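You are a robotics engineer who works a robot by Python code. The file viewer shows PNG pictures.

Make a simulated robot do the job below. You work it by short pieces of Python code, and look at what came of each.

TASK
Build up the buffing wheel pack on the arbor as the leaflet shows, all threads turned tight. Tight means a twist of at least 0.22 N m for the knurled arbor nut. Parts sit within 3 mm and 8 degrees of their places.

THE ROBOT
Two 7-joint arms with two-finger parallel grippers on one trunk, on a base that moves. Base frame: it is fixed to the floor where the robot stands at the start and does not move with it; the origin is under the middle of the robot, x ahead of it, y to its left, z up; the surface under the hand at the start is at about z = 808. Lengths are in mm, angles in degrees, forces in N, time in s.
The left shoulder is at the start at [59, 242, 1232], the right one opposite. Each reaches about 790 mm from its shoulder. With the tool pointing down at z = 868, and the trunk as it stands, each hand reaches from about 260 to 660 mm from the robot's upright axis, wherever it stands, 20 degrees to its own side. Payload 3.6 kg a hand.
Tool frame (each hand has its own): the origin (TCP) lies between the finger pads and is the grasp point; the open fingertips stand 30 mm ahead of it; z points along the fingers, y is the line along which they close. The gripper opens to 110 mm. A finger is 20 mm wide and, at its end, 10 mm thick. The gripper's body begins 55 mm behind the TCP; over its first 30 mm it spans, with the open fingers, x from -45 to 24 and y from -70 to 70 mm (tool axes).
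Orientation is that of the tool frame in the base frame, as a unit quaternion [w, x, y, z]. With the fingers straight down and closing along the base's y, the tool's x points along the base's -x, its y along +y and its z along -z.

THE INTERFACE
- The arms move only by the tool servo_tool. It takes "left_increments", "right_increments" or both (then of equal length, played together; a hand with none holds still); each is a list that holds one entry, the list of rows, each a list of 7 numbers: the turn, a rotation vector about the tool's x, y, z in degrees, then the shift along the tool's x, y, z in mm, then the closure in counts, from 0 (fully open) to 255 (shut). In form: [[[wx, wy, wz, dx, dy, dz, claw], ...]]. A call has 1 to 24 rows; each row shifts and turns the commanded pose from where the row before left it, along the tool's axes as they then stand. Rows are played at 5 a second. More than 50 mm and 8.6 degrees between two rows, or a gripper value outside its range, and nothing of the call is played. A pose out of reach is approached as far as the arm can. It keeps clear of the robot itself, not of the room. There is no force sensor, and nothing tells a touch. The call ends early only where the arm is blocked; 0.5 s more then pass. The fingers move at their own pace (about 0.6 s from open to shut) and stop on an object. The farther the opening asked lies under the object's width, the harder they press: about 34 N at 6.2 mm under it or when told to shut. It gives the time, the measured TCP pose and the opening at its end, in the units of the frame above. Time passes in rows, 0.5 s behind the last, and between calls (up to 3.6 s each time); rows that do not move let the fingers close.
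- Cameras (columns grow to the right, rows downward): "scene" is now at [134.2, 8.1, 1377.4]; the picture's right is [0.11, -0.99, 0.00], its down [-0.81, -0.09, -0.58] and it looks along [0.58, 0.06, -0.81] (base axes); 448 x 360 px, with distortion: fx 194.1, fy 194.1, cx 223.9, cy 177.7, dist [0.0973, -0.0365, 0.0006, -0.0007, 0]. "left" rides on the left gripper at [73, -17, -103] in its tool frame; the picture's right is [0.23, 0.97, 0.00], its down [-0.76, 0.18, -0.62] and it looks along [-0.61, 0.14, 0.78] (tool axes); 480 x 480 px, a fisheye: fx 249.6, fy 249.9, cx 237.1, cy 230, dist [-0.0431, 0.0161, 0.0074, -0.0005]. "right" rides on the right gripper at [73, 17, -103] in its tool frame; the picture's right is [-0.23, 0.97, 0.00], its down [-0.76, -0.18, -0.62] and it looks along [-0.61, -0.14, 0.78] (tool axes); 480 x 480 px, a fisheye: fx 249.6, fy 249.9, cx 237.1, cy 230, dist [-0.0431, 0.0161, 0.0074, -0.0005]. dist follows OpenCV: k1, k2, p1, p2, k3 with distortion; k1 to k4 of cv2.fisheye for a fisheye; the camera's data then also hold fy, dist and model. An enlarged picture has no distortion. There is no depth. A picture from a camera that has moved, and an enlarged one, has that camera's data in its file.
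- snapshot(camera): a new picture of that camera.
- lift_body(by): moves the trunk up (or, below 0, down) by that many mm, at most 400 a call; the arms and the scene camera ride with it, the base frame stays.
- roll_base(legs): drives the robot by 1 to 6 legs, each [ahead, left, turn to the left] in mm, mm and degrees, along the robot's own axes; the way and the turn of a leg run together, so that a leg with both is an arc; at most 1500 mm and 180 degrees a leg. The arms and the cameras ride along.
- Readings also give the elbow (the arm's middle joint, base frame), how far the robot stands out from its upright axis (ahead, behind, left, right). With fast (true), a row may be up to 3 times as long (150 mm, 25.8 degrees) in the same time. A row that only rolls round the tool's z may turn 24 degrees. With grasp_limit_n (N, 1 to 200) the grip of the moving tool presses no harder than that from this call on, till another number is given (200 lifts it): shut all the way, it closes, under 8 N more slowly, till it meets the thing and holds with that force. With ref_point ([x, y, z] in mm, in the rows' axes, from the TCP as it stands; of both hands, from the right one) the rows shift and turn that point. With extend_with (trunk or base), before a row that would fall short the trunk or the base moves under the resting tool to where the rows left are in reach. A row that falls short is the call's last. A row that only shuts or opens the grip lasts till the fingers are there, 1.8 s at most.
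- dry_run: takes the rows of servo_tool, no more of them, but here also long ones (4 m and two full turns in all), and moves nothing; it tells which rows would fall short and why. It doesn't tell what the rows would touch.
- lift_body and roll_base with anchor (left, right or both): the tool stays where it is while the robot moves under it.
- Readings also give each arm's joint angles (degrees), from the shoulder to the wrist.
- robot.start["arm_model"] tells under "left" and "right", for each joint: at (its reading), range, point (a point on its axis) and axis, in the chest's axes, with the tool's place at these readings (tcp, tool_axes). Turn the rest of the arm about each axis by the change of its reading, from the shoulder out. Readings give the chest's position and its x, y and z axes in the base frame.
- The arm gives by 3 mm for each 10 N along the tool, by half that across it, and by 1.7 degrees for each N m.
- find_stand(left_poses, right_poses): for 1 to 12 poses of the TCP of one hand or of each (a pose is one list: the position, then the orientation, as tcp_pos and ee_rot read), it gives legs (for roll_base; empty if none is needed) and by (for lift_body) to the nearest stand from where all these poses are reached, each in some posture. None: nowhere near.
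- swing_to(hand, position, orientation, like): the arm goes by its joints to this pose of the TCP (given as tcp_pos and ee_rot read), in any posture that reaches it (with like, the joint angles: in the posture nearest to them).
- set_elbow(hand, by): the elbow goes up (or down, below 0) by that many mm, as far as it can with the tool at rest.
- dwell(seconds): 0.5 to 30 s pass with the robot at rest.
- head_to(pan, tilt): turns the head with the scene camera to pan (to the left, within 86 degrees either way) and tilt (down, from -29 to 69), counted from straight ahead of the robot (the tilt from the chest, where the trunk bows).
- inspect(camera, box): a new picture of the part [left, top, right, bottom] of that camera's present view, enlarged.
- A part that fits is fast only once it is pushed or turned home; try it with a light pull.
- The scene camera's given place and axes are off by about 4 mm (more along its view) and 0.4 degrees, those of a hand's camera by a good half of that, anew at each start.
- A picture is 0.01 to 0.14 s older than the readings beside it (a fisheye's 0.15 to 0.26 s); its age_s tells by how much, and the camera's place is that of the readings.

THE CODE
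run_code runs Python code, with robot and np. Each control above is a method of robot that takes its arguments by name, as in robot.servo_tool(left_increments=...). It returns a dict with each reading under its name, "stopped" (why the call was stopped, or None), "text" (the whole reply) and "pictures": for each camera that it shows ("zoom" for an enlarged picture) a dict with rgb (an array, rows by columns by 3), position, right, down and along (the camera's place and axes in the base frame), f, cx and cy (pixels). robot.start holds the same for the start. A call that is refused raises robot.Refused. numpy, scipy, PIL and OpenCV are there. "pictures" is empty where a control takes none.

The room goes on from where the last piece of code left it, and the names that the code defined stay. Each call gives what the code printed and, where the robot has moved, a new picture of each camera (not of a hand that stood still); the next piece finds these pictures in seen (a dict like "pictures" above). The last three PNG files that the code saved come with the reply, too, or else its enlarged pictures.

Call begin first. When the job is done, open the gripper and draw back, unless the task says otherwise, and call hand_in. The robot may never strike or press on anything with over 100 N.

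Request:
begin()

```text
The code runs in /workdir/runs/start0.
clock: 0.0
left_tcp_pos: [467.4, 189.1, 1252.7]
left_ee_rot: [0.0, -0.001, 1.0, 0.0]
left_width: 110.1
left_joint angles: [130.1, 36.4, -99.1, 90.9, 161.6, -125.6, 99.3]
left_elbow: [284.5, 404.5, 1376.2]
right_tcp_pos: [326.6, -122.6, 1315.4]
right_ee_rot: [0.0, 0.0, 1.0, 0.001]
right_width: 110.1
right_joint angles: [135.0, 33.3, -81.4, 107.9, -98.3, 134.3, -146.8]
right_elbow: [270.2, -387.6, 1408.1]
trunk travel left (down, up): [-347.0, 416.0]
robot x, y, heading: [1.1, -0.7, -0.2]
stands out: [522.0, 270.0, 474.0, 453.0]
chest position: [38.8, 0.4, 1234.2]
chest axes: [[0.994, 0.0, -0.1091], [0.0, 1.0, 0.0], [0.1091, 0.0, 0.994]]
head pan, tilt: [6.3, 54.3]
at 0 s; pictures: scene, right, left
```

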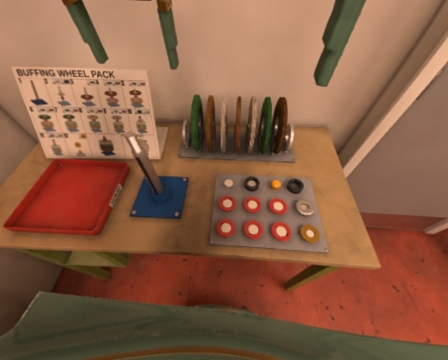

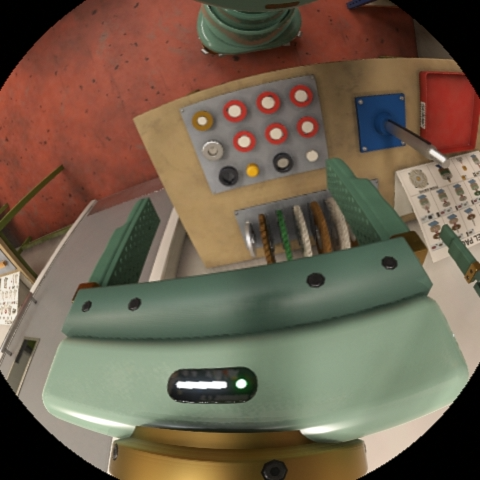

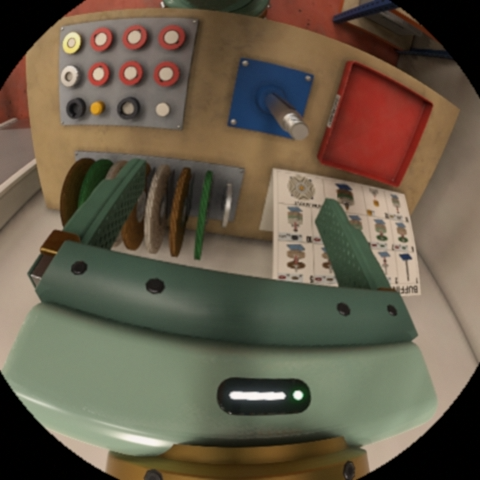

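```python
import json
print(robot.start.keys())
print({k:v for k,v in robot.start.items() if k not in ('pictures',)})
r=robot.inspect(camera="scene", box=[5,60,165,165])
print(r['text'])
print({k:v for k,v in r['pictures']['zoom'].items() if k!='rgb'}, r['pictures']['zoom']['rgb'].shape)
r=robot.inspect(camera="scene", box=[170,85,310,170])
r=robot.inspect(camera="scene", box=[200,165,340,255])
```

```text
dict_keys(['stopped', 'text', 'clock', 'left_tcp_pos', 'left_ee_rot', 'left_width', 'left_joint angles', 'left_elbow', 'right_tcp_pos', 'right_ee_rot', 'right_width', 'right_joint angles', 'right_elbow', 'trunk travel left (down, up)', 'robot x, y, heading', 'stands out', 'chest position', 'chest axes', 'head pan, tilt', 'pictures', 'arm_model'])
{'stopped': None, 'text': 'clock: 0.0\nleft_tcp_pos: [467.4, 189.1, 1252.7]\nleft_ee_rot: [0.0, -0.001, 1.0, 0.0]\nleft_width: 110.1\nleft_joint angles: [130.1, 36.4, -99.1, 90.9, 161.6, -125.6, 99.3]\nleft_elbow: [284.5, 404.5, 1376.2]\nright_tcp_pos: [326.6, -122.6, 1315.4]\nright_ee_rot: [0.0, 0.0, 1.0, 0.001]\nright_width: 110.1\nright_joint angles: [135.0, 33.3, -81.4, 107.9, -98.3, 134.3, -146.8]\nright_elbow: [270.2, -387.6, 1408.1]\ntrunk travel left (down, up): [-347.0, 416.0]\nrobot x, y, heading: [1.1, -0.7, -0.2]\nstands out: [522.0, 270.0, 474.0, 453.0]\nchest position: [38.8, 0.4, 1234.2]\nchest axes: [[0.994, 0.0, -0.1091], [0.0, 1.0, 0.0], [0.1091, 0.0, 0.994]]\nhead pan, tilt: [6.3, 54.3]', 'clock': 0.0, 'left_tcp_pos': [467.4, 189.1, 1252.7], 'left_ee_rot': [0.0, -0.001, 1.0, 0.0], 'left_width': 110.1, 'left_joint angles': [130.1, 36.4, -99.1, 90.9, 161.6, -125.6, 99.3], 'left_elbow': [284.5, 404.5, 1376.2], 'right_tcp_pos': [326.6, -122.6, 1315.4], 'right_ee_rot': [0.0, 0.0, 1.0, 0.001], 'right_width': 110.1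, 'right_joint angles': [135.0, 33.3, -81.4, 107.9, -98.3, 134.3, -146.8], 'right_elbow': [270.2, -387.6, 1408.1], 'trunk travel left (down, up)': [-347.0, 416.0], 'robot x, y, heading': [1.1, -0.7, -0.2], 'stands out': [522.0, 270.0, 474.0, 453.0], 'chest position': [38.8, 0.4, 1234.2], 'chest axes': [[0.994, 0.0, -0.1091], [0.0, 1.0, 0.0], [0.1091, 0.0, 0.994]], 'head pan, tilt': [6.3, 54.3], 'arm_model': {'left': {'at': [130.09, 36.37, -99.11, 90.94, 161.61, -125.63, 99.29], 'range': [[-66.0, 170.0], [-23.0, 147.0], [-147.0, 147.0], [2.0, 144.0], [-164.0, 164.0], [-164.0, 164.0], [-172.0, 172.0]], 'point': [[19.4, 173.7, 0.2], [19.4, 241.7, 0.2], [77.0, 297.2, 48.8], [227.5, 403.5, 169.6], [295.5, 346.3, 207.7], [401.1, 188.7, 256.2], [407.2, 188.7, 201.5]], 'axis': [[0.0, -1.0, 0.0], [-0.6444, 0.0, 0.7647], [-0.6157, -0.593, -0.5189], [0.5645, 0.1275, -0.8155], [-0.5396, 0.8046, -0.2478], [-0.9044, 0.1392, 0.4033], [-0.1097, 0.0004, 0.994]], 'slides': [False, False, False, False, False, False, False], 'tcp': [422.0, 188.6, 67.3], 'tool_axes': [[-0.994, -0.0009, -0.1097], [-0.0009, 1.0, -0.0005], [0.1097, -0.0004, -0.994]]}, 'right': {'at': [135.03, 33.34, -81.42, 107.86, -98.29, 134.34, -146.77], 'range': [[-66.0, 170.0], [-23.0, 147.0], [-147.0, 147.0], [2.0, 144.0], [-164.0, 164.0], [-164.0, 164.0], [-172.0, 172.0]], 'point': [[19.4, -173.7, 0.2], [19.4, -241.7, 0.2], [74.6, -293.2, 55.6], [211.6, -389.1, 199.0], [238.2, -309.0, 246.1], [254.6, -122.0, 301.9], [260.6, -122.0, 247.2]], 'axis': [[0.0, -1.0, 0.0], [0.7078, 0.0, -0.7064], [0.5902, -0.5496, 0.5913], [-0.7578, -0.1247, 0.6404], [0.0838, 0.9548, 0.2851], [-0.4179, 0.7243, -0.5484], [0.1084, 0.0004, -0.9941]], 'slides': [False, False, False, False, False, False, False], 'tcp': [275.2, -121.9, 113.0], 'tool_axes':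 [[-0.9941, -0.0006, -0.1084], [-0.0006, 1.0, 0.0004], [0.1084, 0.0004, -0.9941]]}}}
3.01 times; it has an f, cx and cy of its own
{'position': array([ 134.2,    8.1, 1377.4]), 'right': array([ 0.11  , -0.9939,  0.    ]), 'down': array([-0.8074, -0.0894, -0.5832]), 'along': array([ 0.5797,  0.0642, -0.8123]), 'f': 585.1, 'cx': 619.3, 'cy': 368.8, 'age_s': 0.037} (358, 448, 3)
at 0 s; pictures: 002_zoom.png, 003_zoom.png, 004_zoom.png
```

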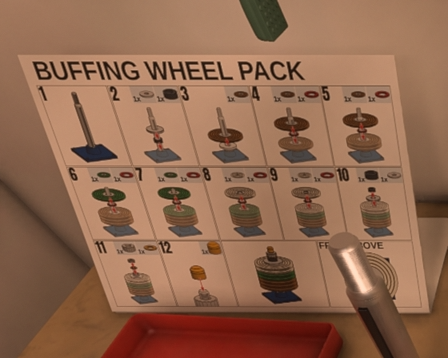

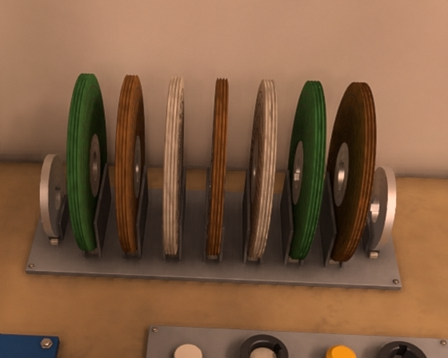

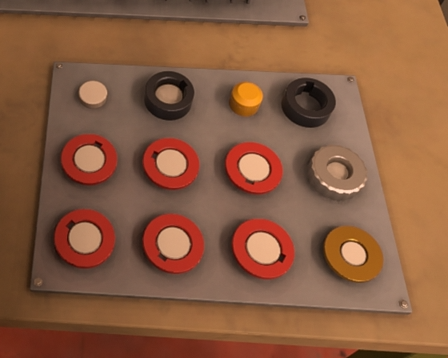

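```python
from PIL import Image
import cv2
def up(rgb,s): return cv2.resize(rgb,None,fx=s,fy=s,interpolation=cv2.INTER_CUBIC)
def save(rgb,name): Image.fromarray(rgb).save(name)
ims=[]
for box in ([15,72,90,132],[80,72,155,132],[30,110,105,170],[90,110,165,170]):
    r=robot.inspect(camera="scene", box=box)
    ims.append(r['pictures']['zoom']['rgb']); print(r['text'],ims[-1].shape)
h=min(i.shape[0] for i in ims); w=min(i.shape[1] for i in ims)
ims=[i[:h,:w] for i in ims]
save(up(np.hstack(ims[:2]),1.6),'a.png');save(up(np.hstack(ims[2:]),1.6),'b.png')
r=robot.inspect(camera="left", box=[260,160,430,305])
save(up(r['pictures']['zoom']['rgb'][::-1,::-1].copy(),2),'c.png')
```

```text
6.22 times; it has an f, cx and cy of its own (358, 448, 3)
6.12 times; it has an f, cx and cy of its own (358, 448, 3)
6.19 times; it has an f, cx and cy of its own (358, 448, 3)
6.07 times; it has an f, cx and cy of its own (358, 448, 3)
at 0 s; pictures: a.png, b.png, c.png
```

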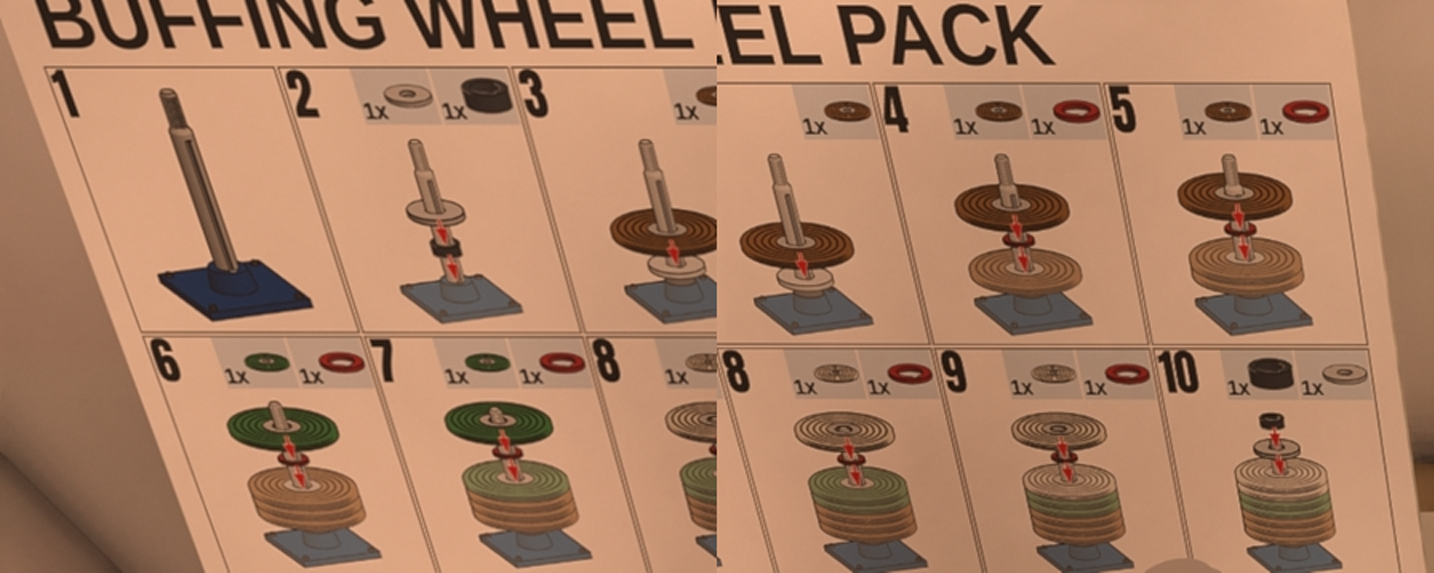

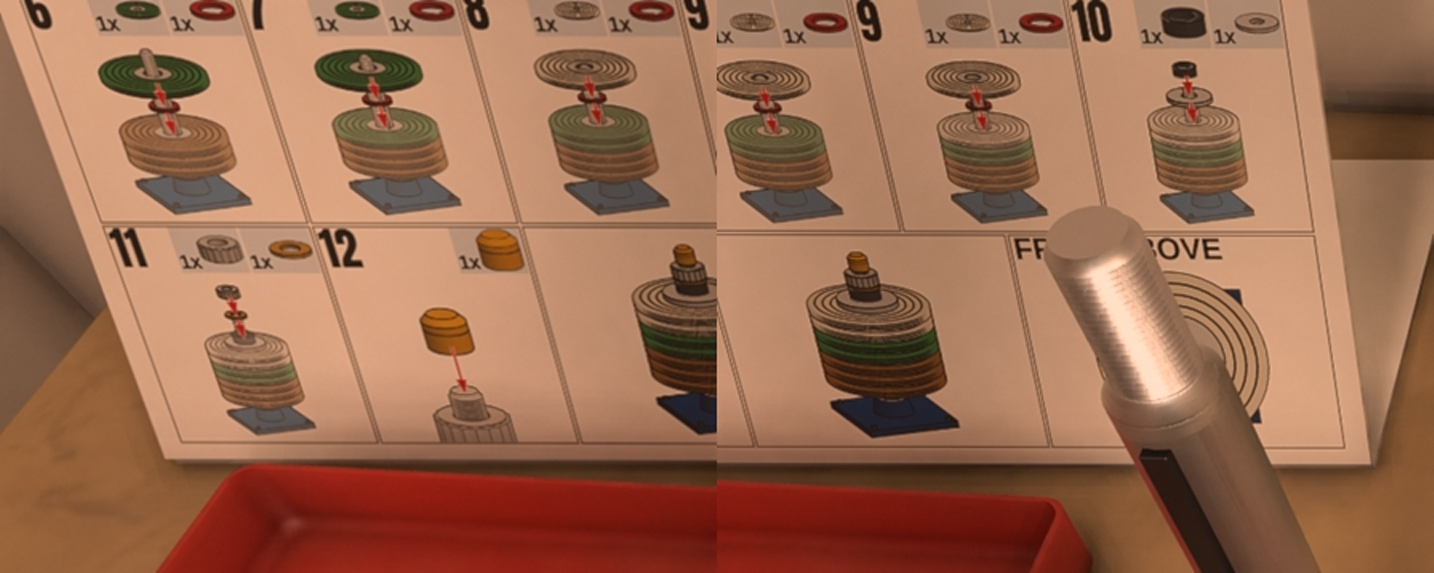

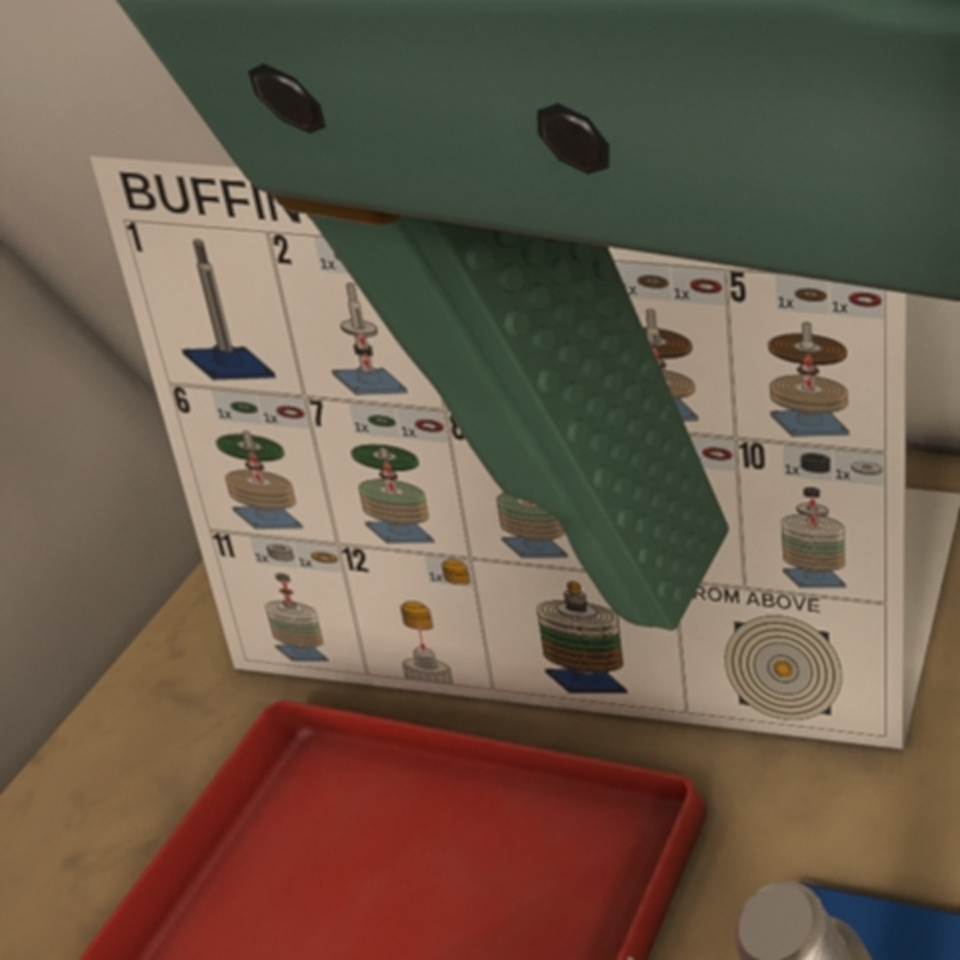

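```python
import time
def zoom(cam,box):
    r=robot.inspect(camera=cam, box=[int(b) for b in box])
    return r['pictures']['zoom']
def grid(ims,nc):
    h=max(i.shape[0] for i in ims); w=max(i.shape[1] for i in ims)
    nr=(len(ims)+nc-1)//nc
    G=np.zeros((nr*h,nc*w,3),np.uint8)
    for k,i in enumerate(ims):
        G[(k//nc)*h:(k//nc)*h+i.shape[0],(k%nc)*w:(k%nc)*w+i.shape[1]]=i
    return G
Z={}
Z['s_arb1']=zoom('scene',[110,125,185,185]);Z['s_arb2']=zoom('scene',[120,160,195,225]);Z['s_tray']=zoom('scene',[80,165,150,225])
Z['l_arb']=zoom('left',[225,50,320,145]);Z['r_arb']=zoom('right',[355,85,455,175]);Z['r_tray']=zoom('right',[395,80,470,150])
save(grid([Z[k]['rgb'] for k in ['s_arb1','s_arb2','s_tray','l_arb','r_arb','r_tray']],3),'a.png')
Z['p1']=zoom('scene',[205,170,275,220]);Z['p2']=zoom('scene',[260,170,330,220]);Z['p3']=zoom('scene',[205,200,275,250]);Z['p4']=zoom('scene',[260,200,330,250])
save(up(grid([Z[k]['rgb'] for k in ['p1','p2','p3','p4']],2),1.5),'b.png')
Z['w1']=zoom('scene',[172,90,247,165]);Z['w2']=zoom('scene',[230,90,305,165]);Z['w3']=zoom('left',[150,150,260,270]);Z['w4']=zoom('right',[225,180,325,280])
save(up(grid([Z[k]['rgb'] for k in ['w1','w2','w3','w4']],2),1.4),'c.png')
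```

```text
at 0 s; pictures: a.png, b.png, c.png
```

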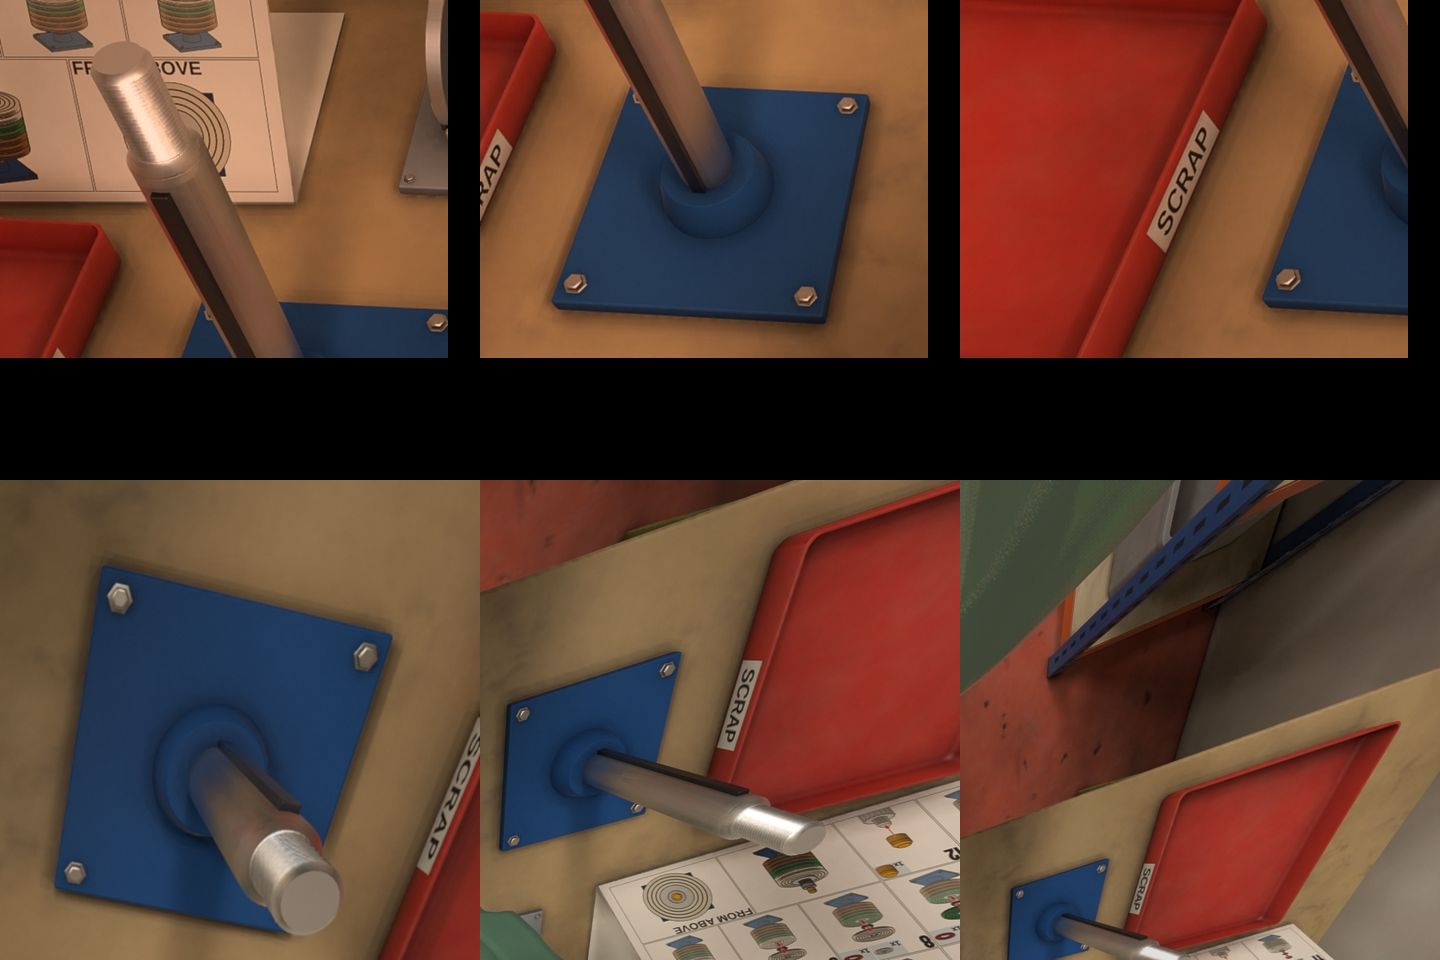

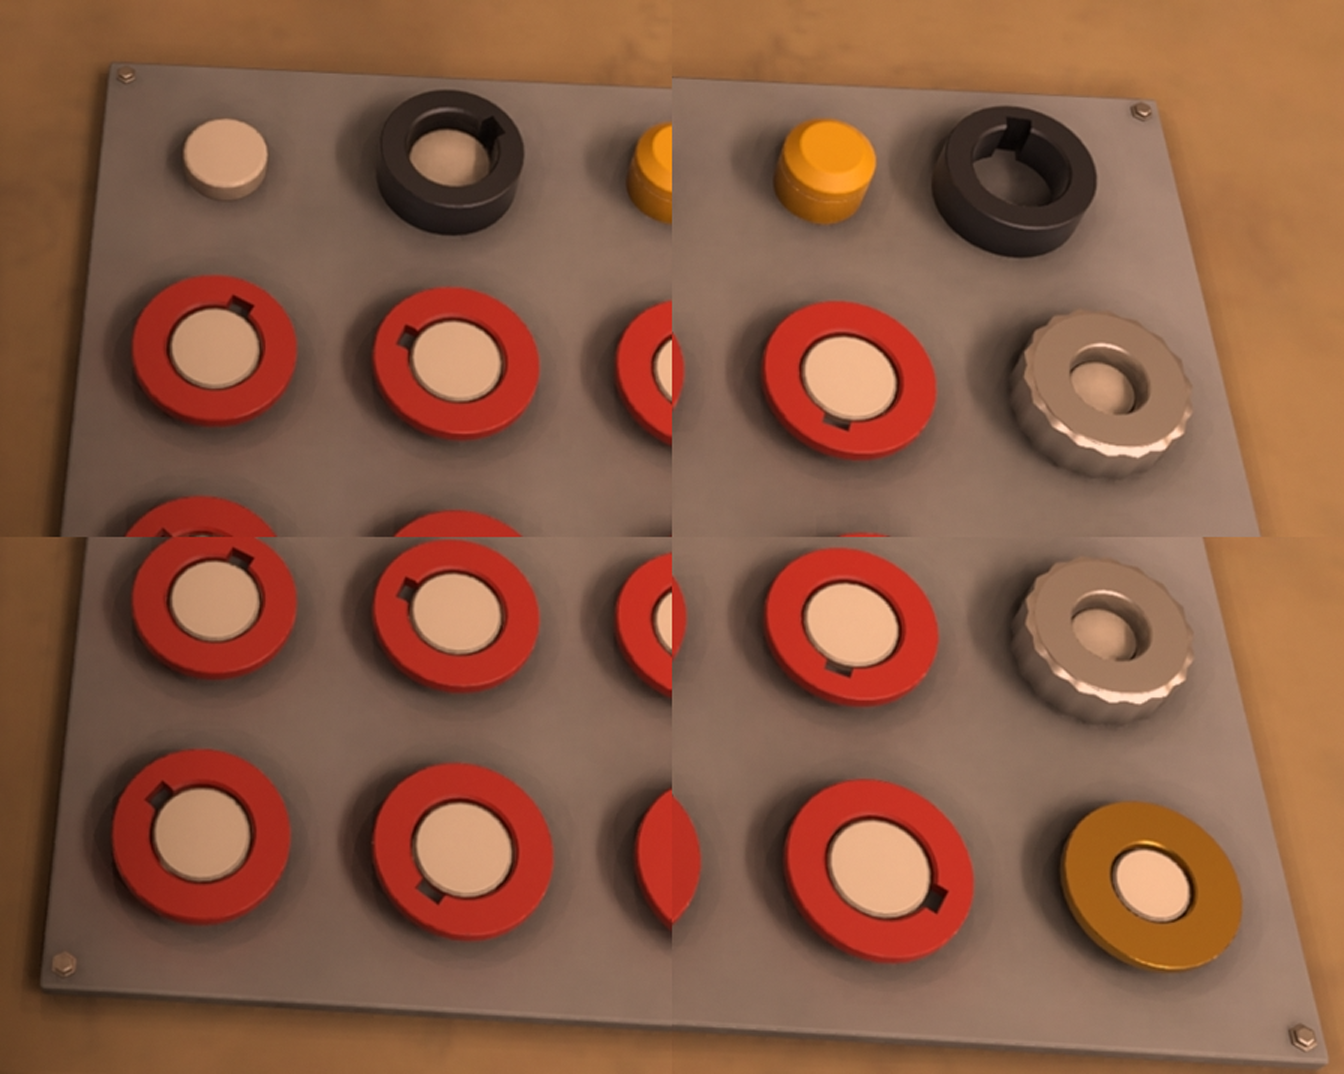

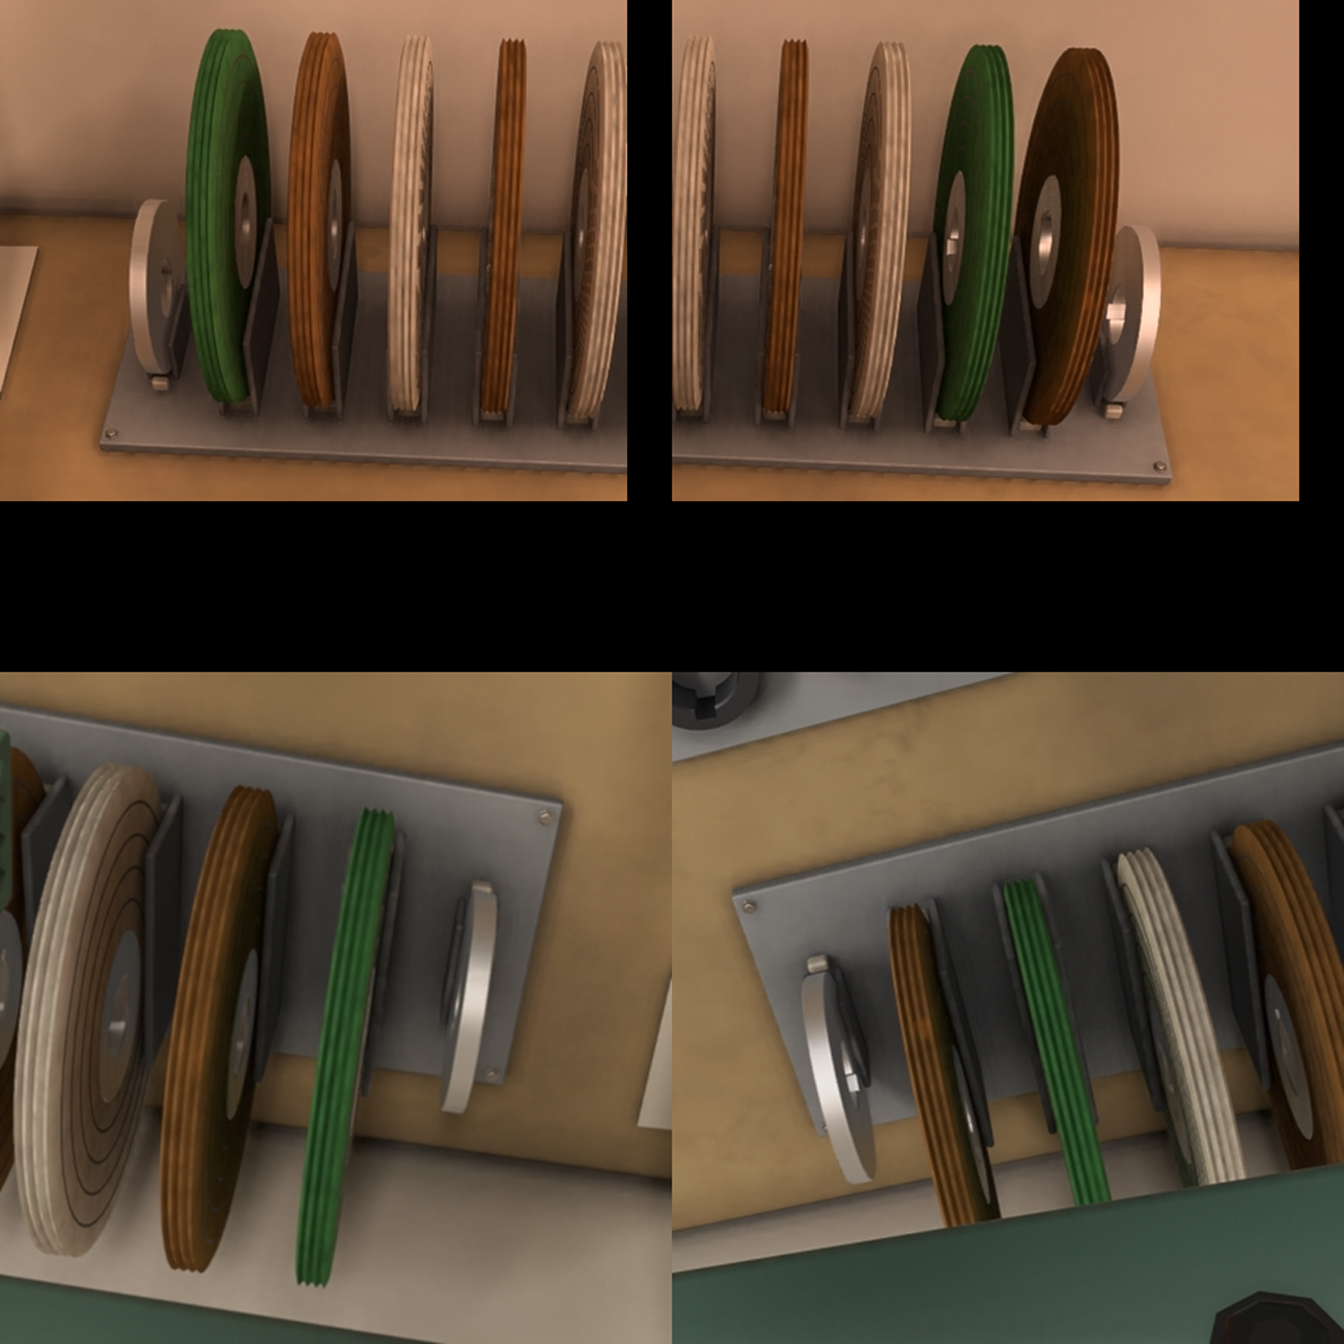

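```python
from scipy.spatial.transform import Rotation as Rot
from scipy.optimize import least_squares
np.set_printoptions(precision=2,suppress=True,linewidth=160)
for k,v in robot.start['pictures'].items(): print(k,{a:b for a,b in v.items() if a!='rgb'})
print({a:b for a,b in Z['l_arb'].items() if a!='rgb'})
def camR(c): 
    M=np.array([c['right'],c['down'],c['along']],float).T
    u,s,vt=np.linalg.svd(M); return u@vt
def proj(c,P):
    P=np.atleast_2d(np.array(P,float)); Q=(P-c['position'])@camR(c)
    fx=c['f'];fy=c.get('fy',fx)
    if 'dist' in c and c['dist'] is not None:
        d=np.array(c['dist'],float)
        if 'fish' in str(c.get('model')):
            r=np.hypot(Q[:,0],Q[:,1]);th=np.arctan2(r,Q[:,2]);td=th*(1+d[0]*th**2+d[1]*th**4+d[2]*th**6+d[3]*th**8)
            x=Q[:,0]/np.maximum(r,1e-9)*td;y=Q[:,1]/np.maximum(r,1e-9)*td
        else:
            a=Q[:,0]/Q[:,2];b=Q[:,1]/Q[:,2];r2=a*a+b*b;k=1+d[0]*r2+d[1]*r2**2+d[4]*r2**3
            x=a*k+2*d[2]*a*b+d[3]*(r2+2*a*a);y=b*k+d[2]*(r2+2*b*b)+2*d[3]*a*b
    else: x=Q[:,0]/Q[:,2];y=Q[:,1]/Q[:,2]
    return np.stack([fx*x+c['cx'],fy*y+c['cy']],1)
def ray(c,uv):
    uv=np.atleast_2d(np.array(uv,float));fx=c['f'];fy=c.get('fy',fx)
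    x=(uv[:,0]-c['cx'])/fx;y=(uv[:,1]-c['cy'])/fy
    if 'dist' in c and c['dist'] is not None:
        d=np.array(c['dist'],float)
        if 'fish' in str(c.get('model')):
            td=np.hypot(x,y);th=td.copy()
            for _ in range(30): th=td/(1+d[0]*th**2+d[1]*th**4+d[2]*th**6+d[3]*th**8)
            s=np.sin(th)/np.maximum(td,1e-9);V=np.stack([x*s,y*s,np.cos(th)],1)
        else:
            p=cv2.undistortPointsIter(np.stack([x,y],1)[:,None],np.eye(3),d,None,None,(3,100,1e-9))[:,0];V=np.c_[p,np.ones(len(p))]
    else: V=np.stack([x,y,np.ones(len(x))],1)
    V=V/np.linalg.norm(V,axis=1)[:,None]
    return V@camR(c).T
def onz(c,uv,z):
    D=ray(c,uv);t=(z-c['position'][2])/D[:,2];return c['position']+D*t[:,None]
def tri(obs):
    A=np.zeros((3,3));b=np.zeros(3);L=[]
    for c,uv in obs:
        d=ray(c,uv)[0];M=np.eye(3)-np.outer(d,d);A+=M;b+=M@c['position'];L.append((M,c['position']))
    p=np.linalg.solve(A,b)
    return p,np.array([np.linalg.norm(M@(p-o)) for M,o in L])
S0=robot.start['pictures']
print('arbor top',tri([(Z['s_arb1'],(123,58)),(Z['l_arb'],(307,419)),(Z['r_arb'],(331,356))]))
print('bolt',tri([(Z['s_arb2'],(95,283)),(Z['l_arb'],(365,177)),(Z['r_arb'],(187,189))]))
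print('bolt',tri([(Z['s_arb2'],(325,296)),(Z['l_arb'],(119,117)),(Z['r_arb'],(42,234))]))
print('bolt',tri([(Z['s_arb2'],(367,105)),(Z['l_arb'],(74,393)),(Z['r_arb'],(33,361))]))
print('key top',tri([(Z['s_arb1'],(158,195)),(Z['l_arb'],(291,327)),(Z['r_arb'],(263,311))]))
for nm,a,b,c in [('peg',(229,183),(163,110),(312,156)),('blk1',(252,182),(128,108),(282,163)),('cap',(276,183),(97,108),(252,171)),('blk2',(296,185),(76,108),(228,176)),('r1',(227,204),(169,73),(308,127)),('r2',(252,205),(131,72),(276,133)),('r3',(278,207),(100,74),(245,141)),('nut',(305,207),(70,76),(212,150)),('r4',(226,228),(171,37),(301,95)),('r5',(253,230),(135,36),(268,102)),('r6',(281,232),(101,39),(235,111)),('wash',(310,234),(71,43),(203,121))]:
    print(nm,tri([(S0['scene'],a),(S0['left'],b),(S0['right'],c)]))
```

```text
scene {'position': array([ 134.2,    8.1, 1377.4]), 'right': array([ 0.11, -0.99,  0.  ]), 'down': array([-0.81, -0.09, -0.58]), 'along': array([ 0.58,  0.06, -0.81]), 'f': 194.1, 'cx': 223.9, 'cy': 177.7, 'fy': 194.1, 'dist': array([ 0.1 , -0.04,  0.  , -0.  ,  0.  ]), 'model': 'radial', 'age_s': 0.037}
right {'position': array([ 253.9, -105.2, 1418. ]), 'right': array([ 0.23,  0.97, -0.  ]), 'down': array([ 0.76, -0.18,  0.62]), 'along': array([ 0.61, -0.14, -0.78]), 'f': 249.6, 'cx': 237.1, 'cy': 230.0, 'fy': 249.9, 'dist': array([-0.04,  0.02,  0.01, -0.  ]), 'model': 'fisheye', 'age_s': 0.216}
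left {'position': array([ 394.4,  172.2, 1358.1]), 'right': array([-0.23,  0.97, -0.  ]), 'down': array([0.76, 0.18, 0.62]), 'along': array([ 0.61,  0.14, -0.78]), 'f': 249.6, 'cx': 237.1, 'cy': 230.0, 'fy': 249.9, 'dist': array([-0.04,  0.02,  0.01, -0.  ]), 'model': 'fisheye', 'age_s': 0.194}
{'position': array([ 394.4,  172.2, 1358.1]), 'right': array([-0.23,  0.97, -0.  ]), 'down': array([0.76, 0.18, 0.62]), 'along': array([ 0.61,  0.14, -0.78]), 'f': 806.0, 'cx': 87.3, 'cy': 766.8, 'age_s': 0.194}
arbor top (array([ 451.78,  260.87, 1072.07]), array([5.32, 1.93, 4.68]))
bolt (array([381.39, 326.68, 802.97]), array([3.04, 0.83, 2.67]))
bolt (array([387.54, 187.96, 805.89]), array([1.9 , 1.01, 1.99]))
bolt (array([526.45, 195.81, 803.65]), array([3.53, 2.65, 3.42]))
key top (array([ 435.56,  261.54, 1010.14]), array([3.33, 0.84, 2.9 ]))
peg (array([524.52,  33.79, 806.89]), array([3.66, 2.75, 3.18]))
blk1 (array([526.37, -48.62, 819.28]), array([1.96, 1.84, 0.17]))
cap (array([ 530.58, -130.35,  822.37]), array([2.92, 2.21, 1.07]))
blk2 (array([ 533.07, -196.82,  818.04]), array([2.53, 2.34, 1.33]))
r1 (array([438.9 ,  32.74, 808.38]), array([3.15, 0.57, 3.65]))
r2 (array([440.85, -51.3 , 815.9 ]), array([3.6 , 2.87, 1.83]))
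r3 (array([ 447.18, -133.25,  811.57]), array([4.54, 3.43, 3.34]))
nut (array([ 450.55, -216.69,  819.57]), array([3.34, 2.92, 0.65]))
r4 (array([354.02,  25.57, 816.45]), array([2.25, 2.74, 1.71]))
r5 (array([357.39, -55.58, 816.7 ]), array([2.95, 1.88, 2.12]))
r6 (array([ 362.89, -137.63,  817.18]), array([4.82, 3.49, 2.9 ]))
wash (array([ 367.61, -218.8 ,  819.67]), array([5.92, 4.54, 3.42]))
at 0 s; pictures: none, as the robot has not moved
```

```python
s=S0['scene']
print('table front',onz(s,[(0,248),(100,251),(200,256),(380,267)],808))
print('table back',onz(s,[(170,123),(330,126)],808))
print('tray',onz(s,[(4,226),(97,234),(129,163),(55,159)],830))
print('leaflet base',onz(s,[(47,158),(161,159),(167,127)],808))
print('plate',onz(s,[(209,244),(328,250),(313,177),(216,173)],812))
print('rack plate',onz(s,[(178,156),(295,161)],812))
print('leaf top right',tri([(s,(147,69)),(S0['left'],(272,290))]))
print('leaf top left',tri([(s,(12,67)),(S0['left'],(421,294))]))
# wheels
w1,w2,w3,w4=[Z[k] for k in ['w1','w2','w3','w4']]
print('rack bolt L',tri([(w1,(111/1.4,434/1.4)),(w3,(545/1.4,(817-672)/1.4))]))
print('rack bolt R',tri([(w2,((1160-672)/1.4,466/1.4)),(w4,((749-672)/1.4,(906-672)/1.4))]))
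print('rack bolt back L',onz(w3,[(492/1.4,(1073-672)/1.4)],814))
print('white hub', tri([(w1,(425/1.4,225/1.4)),(w3,(120/1.4,(1015-672)/1.4))]))
print('brown hub', tri([(w1,(335/1.4,222/1.4)),(w3,(240/1.4,(1040-672)/1.4))]))
D=ray(w1,[(513/1.4,40/1.4),(496/1.4,415/1.4)]);print(D,np.degrees(np.arccos(D[0]@D[1])))
D=ray(w3,[(378/1.4,(810-672)/1.4),(313/1.4,(1286-672)/1.4)]);print(D,np.degrees(np.arccos(D[0]@D[1])))
D=ray(w3,[(483/1.4,(893-672)/1.4),(453/1.4,(1112-672)/1.4)]);print(D,np.degrees(np.arccos(D[0]@D[1])))
```

```text
table front [[ 239.75  632.75  808.  ]
 [ 256.39  364.53  808.  ]
 [ 268.39   89.39  808.  ]
 [ 300.37 -383.91  808.  ]]
table back [[ 812.06  324.35  808.  ]
 [ 864.02 -371.81  808.  ]]
tray [[292.88 642.71 830.  ]
 [294.4  381.08 830.  ]
 [552.06 397.08 830.  ]
 [540.42 653.84 830.  ]]
leaflet base [[558.06 710.1  808.  ]
 [601.81 302.54 808.  ]
 [784.41 330.21 808.  ]]
plate [[ 301.59   69.36  812.  ]
 [ 325.43 -259.78  812.  ]
 [ 575.45 -259.86  812.  ]
 [ 555.49   83.74  812.  ]]
rack plate [[ 620.96  240.73  812.  ]
 [ 644.38 -205.42  812.  ]]
leaf top right (array([ 763.75,  328.24, 1055.61]), array([1.79, 1.79]))
leaf top left (array([ 733.65,  766.92, 1049.99]), array([7.9, 7.9]))
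rack bolt L (array([655.73, 246.59, 780.33]), array([1.97, 1.97]))
rack bolt R (array([ 681.45, -209.06,  781.06]), array([3.3, 3.3]))
rack bolt back L [[787.46 248.34 814.  ]]
white hub (array([752.87,  69.11, 872.95]), array([1.34, 1.34]))
brown hub (array([758.7 , 122.83, 866.18]), array([0.77, 0.77]))
[[ 0.85  0.02 -0.53]
 [ 0.68  0.01 -0.73]] 15.0050226338875
[[ 0.43 -0.01 -0.9 ]
 [ 0.72  0.01 -0.69]] 20.81100594917915
[[ 0.47  0.08 -0.88]
 [ 0.61  0.09 -0.79]] 9.683111677553988
at 0 s; pictures: none, as the robot has not moved
```

```python
import pickle,copy
ST=dict(robot.start)
def upd(r):
    for k,v in r.items():
        if k not in('pictures',): ST[k]=v
    return r
def q2R(q): return Rot.from_quat([q[1],q[2],q[3],q[0]]).as_matrix()
def R2q(R):
    x,y,z,w=Rot.from_matrix(R).as_quat(); return [float(w),float(x),float(y),float(z)]
def pose(h): return np.array(ST[h+'_tcp_pos'],float),q2R(ST[h+'_ee_rot'])
def Rx(a): return Rot.from_euler('x',a,degrees=True).as_matrix()
def Ry(a): return Rot.from_euler('y',a,degrees=True).as_matrix()
def Rz(a): return Rot.from_euler('z',a,degrees=True).as_matrix()
RD=np.diag([-1.,1,-1])
def ori(yaw=0,tilt=0,roll=0):
    # tilt>0: fingers swing from down to forward (+x), yaw about base z, roll about tool z
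    return Rz(yaw)@Ry(-tilt)@RD@Rz(roll)
CMD={h:pose(h) for h in('left','right')}
GR={'left':0,'right':0}
def mkrows(p0,R0,way,g,step=40,astep=7.5):
    rows=[];p,R=p0.copy(),R0.copy()
    for (p1,R1) in way:
        p1=np.array(p1,float)
        rv=Rot.from_matrix(R.T@R1).as_rotvec()
        n=max(1,int(np.ceil(max(np.linalg.norm(p1-p)/step,np.degrees(np.linalg.norm(rv))/astep)-1e-9)))
        pa,Ra=p.copy(),R.copy()
        for i in range(1,n+1):
            pn=pa+(p1-pa)*i/n;Rn=Ra@Rot.from_rotvec(rv*i/n).as_matrix()
            rows.append([*np.degrees(Rot.from_matrix(R.T@Rn).as_rotvec()),*(R.T@(pn-p)),g]);p,R=pn,Rn
    return [[float(x) for x in r] for r in rows],p,R
def perr(h,p=None,R=None):
    if p is None: p,R=CMD[h]
    pm,Rm=pose(h);return pm-p,np.degrees(Rot.from_matrix(Rm@R.T).as_rotvec())
def play(h,rows,**kw):
    for i in range(0,len(rows),24):
        ch=rows[i:i+24]
        r=upd(robot.servo_tool(**{h+'_increments':[ch]},**kw))
        if r['stopped']:
            print('STOPPED',r['stopped']);CMD[h]=pose(h);raise RuntimeError('stopped: '+r['text'])
        p,R=CMD[h]
        for w in ch:
            p=p+R@np.array(w[3:6]);R=R@Rot.from_rotvec(np.radians(w[:3])).as_matrix()
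        CMD[h]=(p,R)
    return r
def path(h,way,step=40,astep=7.5,quiet=False,**kw):
    rows,p,R=mkrows(*CMD[h],way,GR[h],step,astep)
    r=play(h,rows,**kw)
    if not quiet: print(h,'at',pose(h)[0],'err',*perr(h),'w',ST[h+'_width'])
    return r
def move(h,p=None,R=None,**kw):
    if p is None:p=CMD[h][0]
    if R is None:R=CMD[h][1]
    return path(h,[(p,R)],**kw)
def grip(h,w,n=1,**kw):
    GR[h]=float(np.clip(255*(1-w/110.),0,255))
    r=play(h,[[0,0,0,0,0,0,GR[h]]]*n,**kw);print(h,'width',ST[h+'_width']);return r
AM=robot.start['arm_model']
def chest(): return np.array(ST['chest position'],float),np.array(ST['chest axes'],float).T
def fkc(h,q):
    m=AM[h];R=np.eye(3);t=np.zeros(3);pts=[];axs=[]
    for i in range(7):
        a=np.array(m['axis'][i]);a=a/np.linalg.norm(a);c=np.array(m['point'][i])
        pts.append(R@c+t);axs.append(R@a)
        Ri=Rot.from_rotvec(a*np.radians(q[i]-m['at'][i])).as_matrix()
        t=R@(c-Ri@c)+t;R=R@Ri
    return R@np.array(m['tcp'])+t,R@np.array(m['tool_axes']).T,np.array(pts),np.array(axs)
def fk(h,q,ch=None):
    c,C=ch or chest();p,R,pts,axs=fkc(h,q);return C@p+c,C@R,pts@C.T+c,axs@C.T
for h in('left','right'):
    p,R,pts,axs=fk(h,ST[h+'_joint angles']);print(p,R,pts)
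r=move('left',[480,100,1150],ori(0,0))
print(r['text'])
print(fk('left',ST['left_joint angles'])[0])
```

```text
[ 465.78  189.16 1255.28] [[-1. -0.  0.]
 [-0.  1. -0.]
 [-0. -0. -1.]] [[  58.11  174.1  1232.28]
 [  58.11  242.1  1232.28]
 [ 120.63  297.64 1274.3 ]
 [ 283.34  404.04 1377.96]
 [ 355.13  346.93 1408.48]
 [ 465.53  189.47 1445.32]
 [ 465.65  189.41 1390.29]]
[ 324.62 -121.25 1316.26] [[-1. -0. -0.]
 [-0.  1.  0.]
 [ 0.  0. -1.]] [[  58.11 -173.3  1232.28]
 [  58.11 -241.3  1232.28]
 [ 119.07 -292.75 1281.32]
 [ 271.01 -388.51 1408.88]
 [ 302.5  -308.34 1452.73]
 [ 324.67 -121.28 1506.28]
 [ 324.69 -121.3  1451.25]]
left at [ 479.3  100.6 1151.4] err [-0.7  0.6  1.4] [0.   0.   0.11] w 110.1
clock: 1.4
left_tcp_pos: [479.3, 100.6, 1151.4]
left_ee_rot: [0.0, -0.001, 1.0, 0.0]
left_width: 110.1
left_joint angles: [116.8, 25.6, -98.0, 92.5, 144.0, -110.0, 101.3]
left_elbow: [336.6, 350.6, 1331.3]
right_tcp_pos: [326.5, -122.2, 1315.8]
right_ee_rot: [0.0, 0.0, 1.0, 0.001]
right_width: 110.1
right_joint angles: [135.1, 33.3, -81.5, 107.8, -98.3, 134.4, -146.9]
right_elbow: [273.0, -389.8, 1405.6]
left joints allow a turn about the tool's z of: [310.0, -100.0]
trunk travel left (down, up): [-347.0, 416.0]
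robot x, y, heading: [1.1, -0.7, -0.2]
stands out: [534.0, 270.0, 417.0, 452.0]
chest position: [38.5, 0.8, 1234.2]
chest axes: [[0.9941, 0.0, -0.1088], [-0.0001, 1.0, -0.0003], [0.1088, 0.0003, 0.9941]]
head pan, tilt: [6.3, 54.3]
[ 478.44  100.4  1152.84]
at 1 s; pictures: scene, left
```

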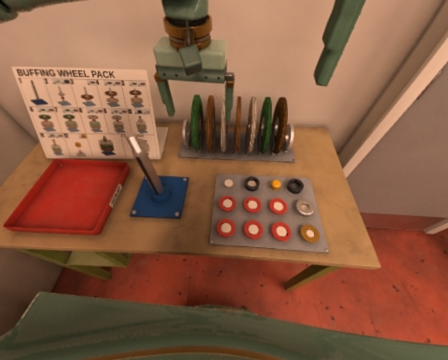

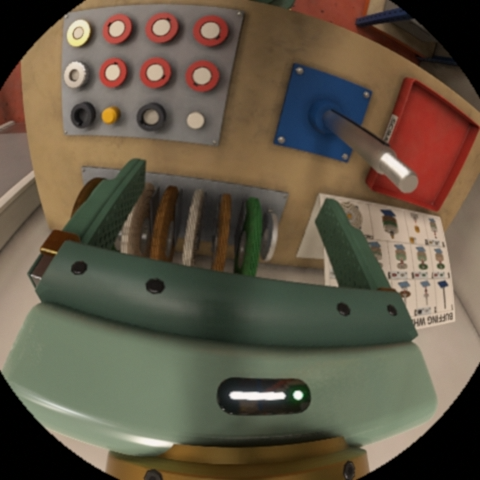

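```python
move('left',[440,200,1250],ori(0,0))
ims=[];HV=[]
for pan,tilt in((80,45),(40,40),(-70,45),(0,10)):
    r=upd(robot.head_to(pan=pan,tilt=tilt));c=robot.snapshot(camera='scene')['pictures']['scene'];HV.append(c);ims.append(c['rgb'])
save(up(grid(ims,2),1.5),'a.png')
upd(robot.head_to(pan=0,tilt=50));
```

```text
left at [ 440.1  198.2 1251.8] err [ 0.1 -1.8  1.8] [-0.23 -0.11  0.  ] w 110.1
at 12 s; pictures: scene, left, a.png
```

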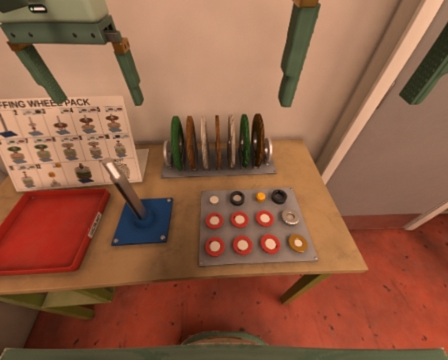

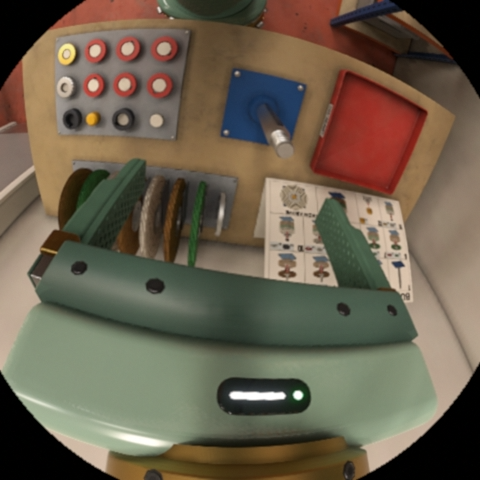

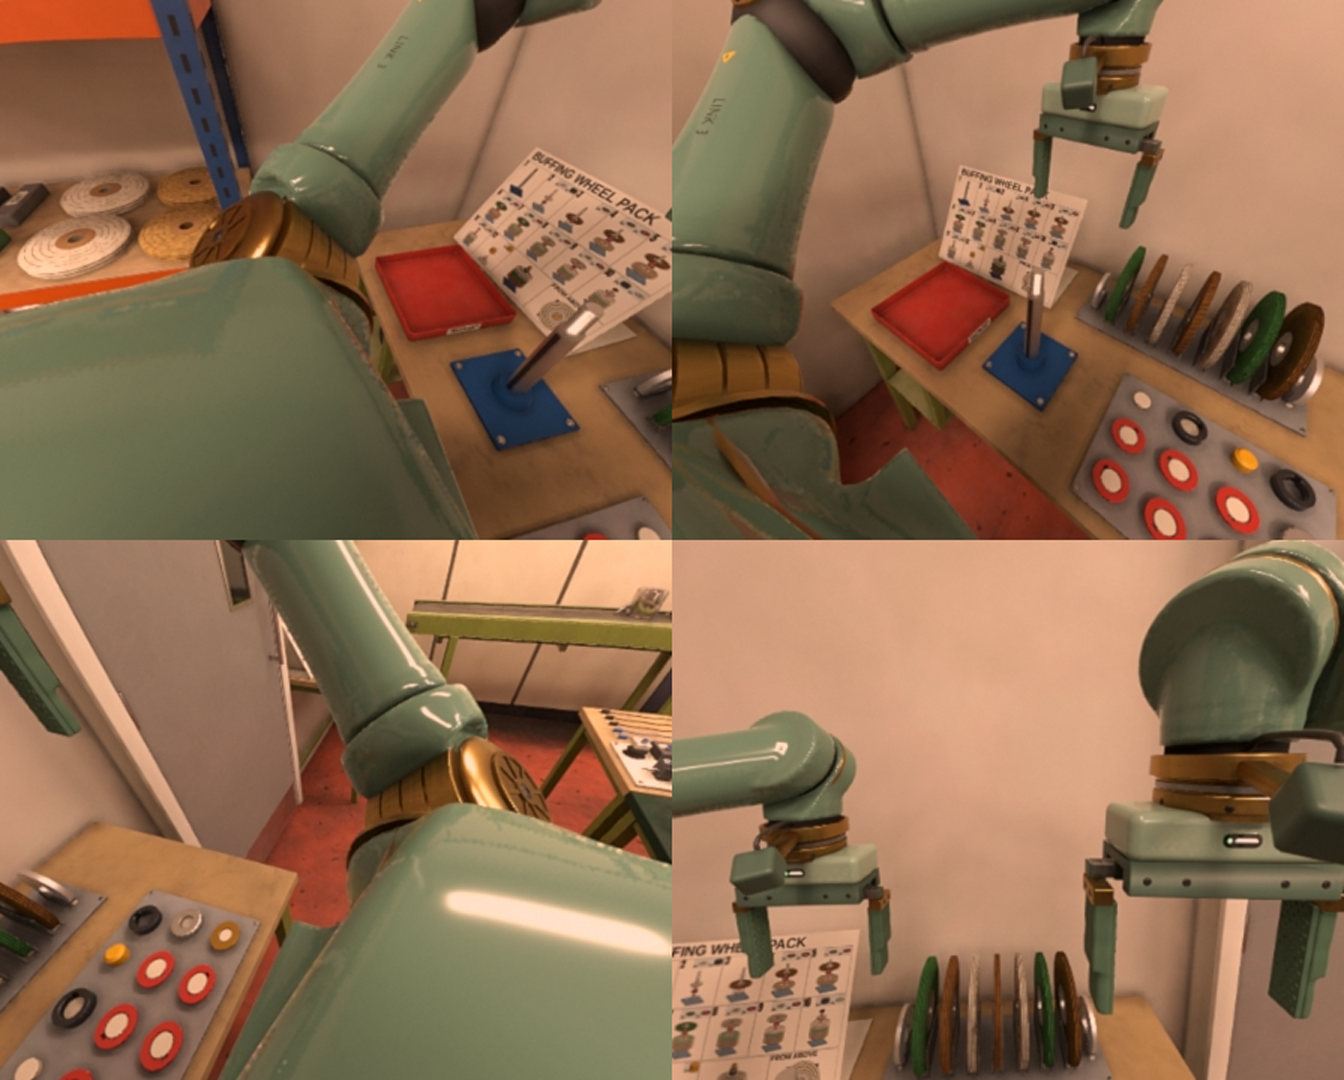

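```python
print('shelf foot',onz(Z['r_tray'],[(90,192),(248,127)],0))
print('wall corner top', onz(HV[1],[((967-672)/1.5,165/1.5)],808))
print('table left corners', onz(HV[1],[((834-672)/1.5,302/1.5),((940-672)/1.5,240/1.5)],808))
print('upright', ray(HV[0],[(230/1.5,200/1.5),(180/1.5,5/1.5)]),HV[0]['position'])
print('left cam',onz(seen['left'],[(333,25)],0))
print('base',onz(S0['right'],[(203,50),(300,42),(250,55)],100))
print(ST['text'])
z=zoom('left',[140,0,330,60]);z2=zoom('left',[310,0,450,90])
save(grid([z['rgb'],z2['rgb']],2),'a.png')
```

```text
shelf foot [[-25.33 587.2    0.  ]
 [-41.33 998.06   0.  ]]
wall corner top [[1167.11 1212.8   808.  ]]
table left corners [[252.3  770.31 808.  ]
 [623.3  784.73 808.  ]]
upright [[-0.19  0.84 -0.51]
 [-0.19  0.98 -0.08]] [  75.4   80.9 1390. ]
left cam [[-18.9  602.33   0.  ]]
base [[ 130.23 -250.12  100.  ]
 [ 181.73  232.46  100.  ]
 [ 214.85  -31.46  100.  ]]
clock: 11.6
left_tcp_pos: [440.3, 198.6, 1251.8]
left_ee_rot: [0.0, 0.0, 1.0, 0.0]
left_width: 110.1
left_joint angles: [132.9, 40.6, -100.6, 98.3, 162.3, -123.6, 100.7]
left_elbow: [266.6, 424.0, 1381.7]
right_tcp_pos: [326.8, -122.6, 1315.6]
right_ee_rot: [0.0, 0.0, 1.0, 0.001]
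right_width: 110.1
right_joint angles: [135.1, 33.3, -81.5, 107.8, -98.3, 134.4, -146.9]
right_elbow: [271.6, -389.8, 1406.3]
trunk travel left (down, up): [-347.0, 416.0]
robot x, y, heading: [1.1, -0.7, -0.2]
stands out: [495.0, 270.0, 493.0, 452.0]
chest position: [38.8, 0.4, 1234.2]
chest axes: [[0.994, 0.0, -0.1091], [0.0, 1.0, 0.0], [0.1091, 0.0, 0.994]]
head pan, tilt: [-0.1, 50.0]
at 12 s; pictures: a.png
```

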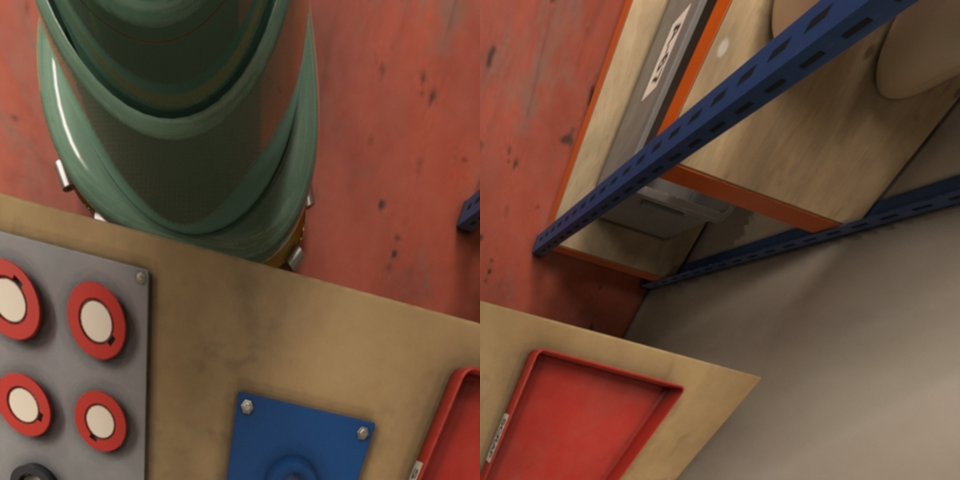

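```python
r=upd(robot.roll_base(legs=[[0,190,0]]));print(r['text'])
for h in CMD: CMD[h]=pose(h)
TR=[(0,chest())]
for by in(-60,-60):
    r=upd(robot.lift_body(by=by));print(r['stopped'],ST['chest position'],ST['chest axes'],ST['left_tcp_pos'],ST['right_tcp_pos'],ST['trunk travel left (down, up)'])
    TR.append((TR[-1][0]+by,chest()))
for h in CMD: CMD[h]=pose(h)
```

```text
clock: 13.4
left_tcp_pos: [440.5, 387.6, 1251.0]
left_ee_rot: [0.0, 0.0, 1.0, 0.0]
left_width: 110.1
left_joint angles: [132.9, 40.6, -100.6, 98.3, 162.3, -123.6, 100.7]
left_elbow: [268.6, 615.7, 1382.8]
right_tcp_pos: [326.4, 67.7, 1315.2]
right_ee_rot: [0.0, 0.0, 1.0, 0.001]
right_width: 110.1
right_joint angles: [135.1, 33.3, -81.5, 107.8, -98.3, 134.4, -146.9]
right_elbow: [269.1, -197.9, 1409.1]
trunk travel left (down, up): [-347.0, 416.0]
robot x, y, heading: [1.1, 190.9, 0.0]
stands out: [495.0, 270.0, 491.0, 454.0]
chest position: [39.2, 189.4, 1233.6]
chest axes: [[0.994, 0.0, -0.1091], [0.0001, 1.0, 0.0011], [0.1091, -0.0011, 0.994]]
head pan, tilt: [-0.1, 50.0]
None [56.5, 191.3, 1173.8] [[0.9873, 0.0001, -0.1589], [-0.0001, 1.0, 0.0], [0.1589, 0.0, 0.9873]] [440.4, 388.4, 1192.9] [325.6, 67.6, 1256.3] [-287.0, 476.0]
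None [79.5, 190.1, 1115.9] [[0.9756, 0.0, -0.2195], [0.0, 1.0, -0.0001], [0.2195, 0.0001, 0.9756]] [439.8, 390.3, 1132.2] [325.0, 67.9, 1197.2] [-227.0, 536.0]
at 16 s; pictures: scene, right, left
```

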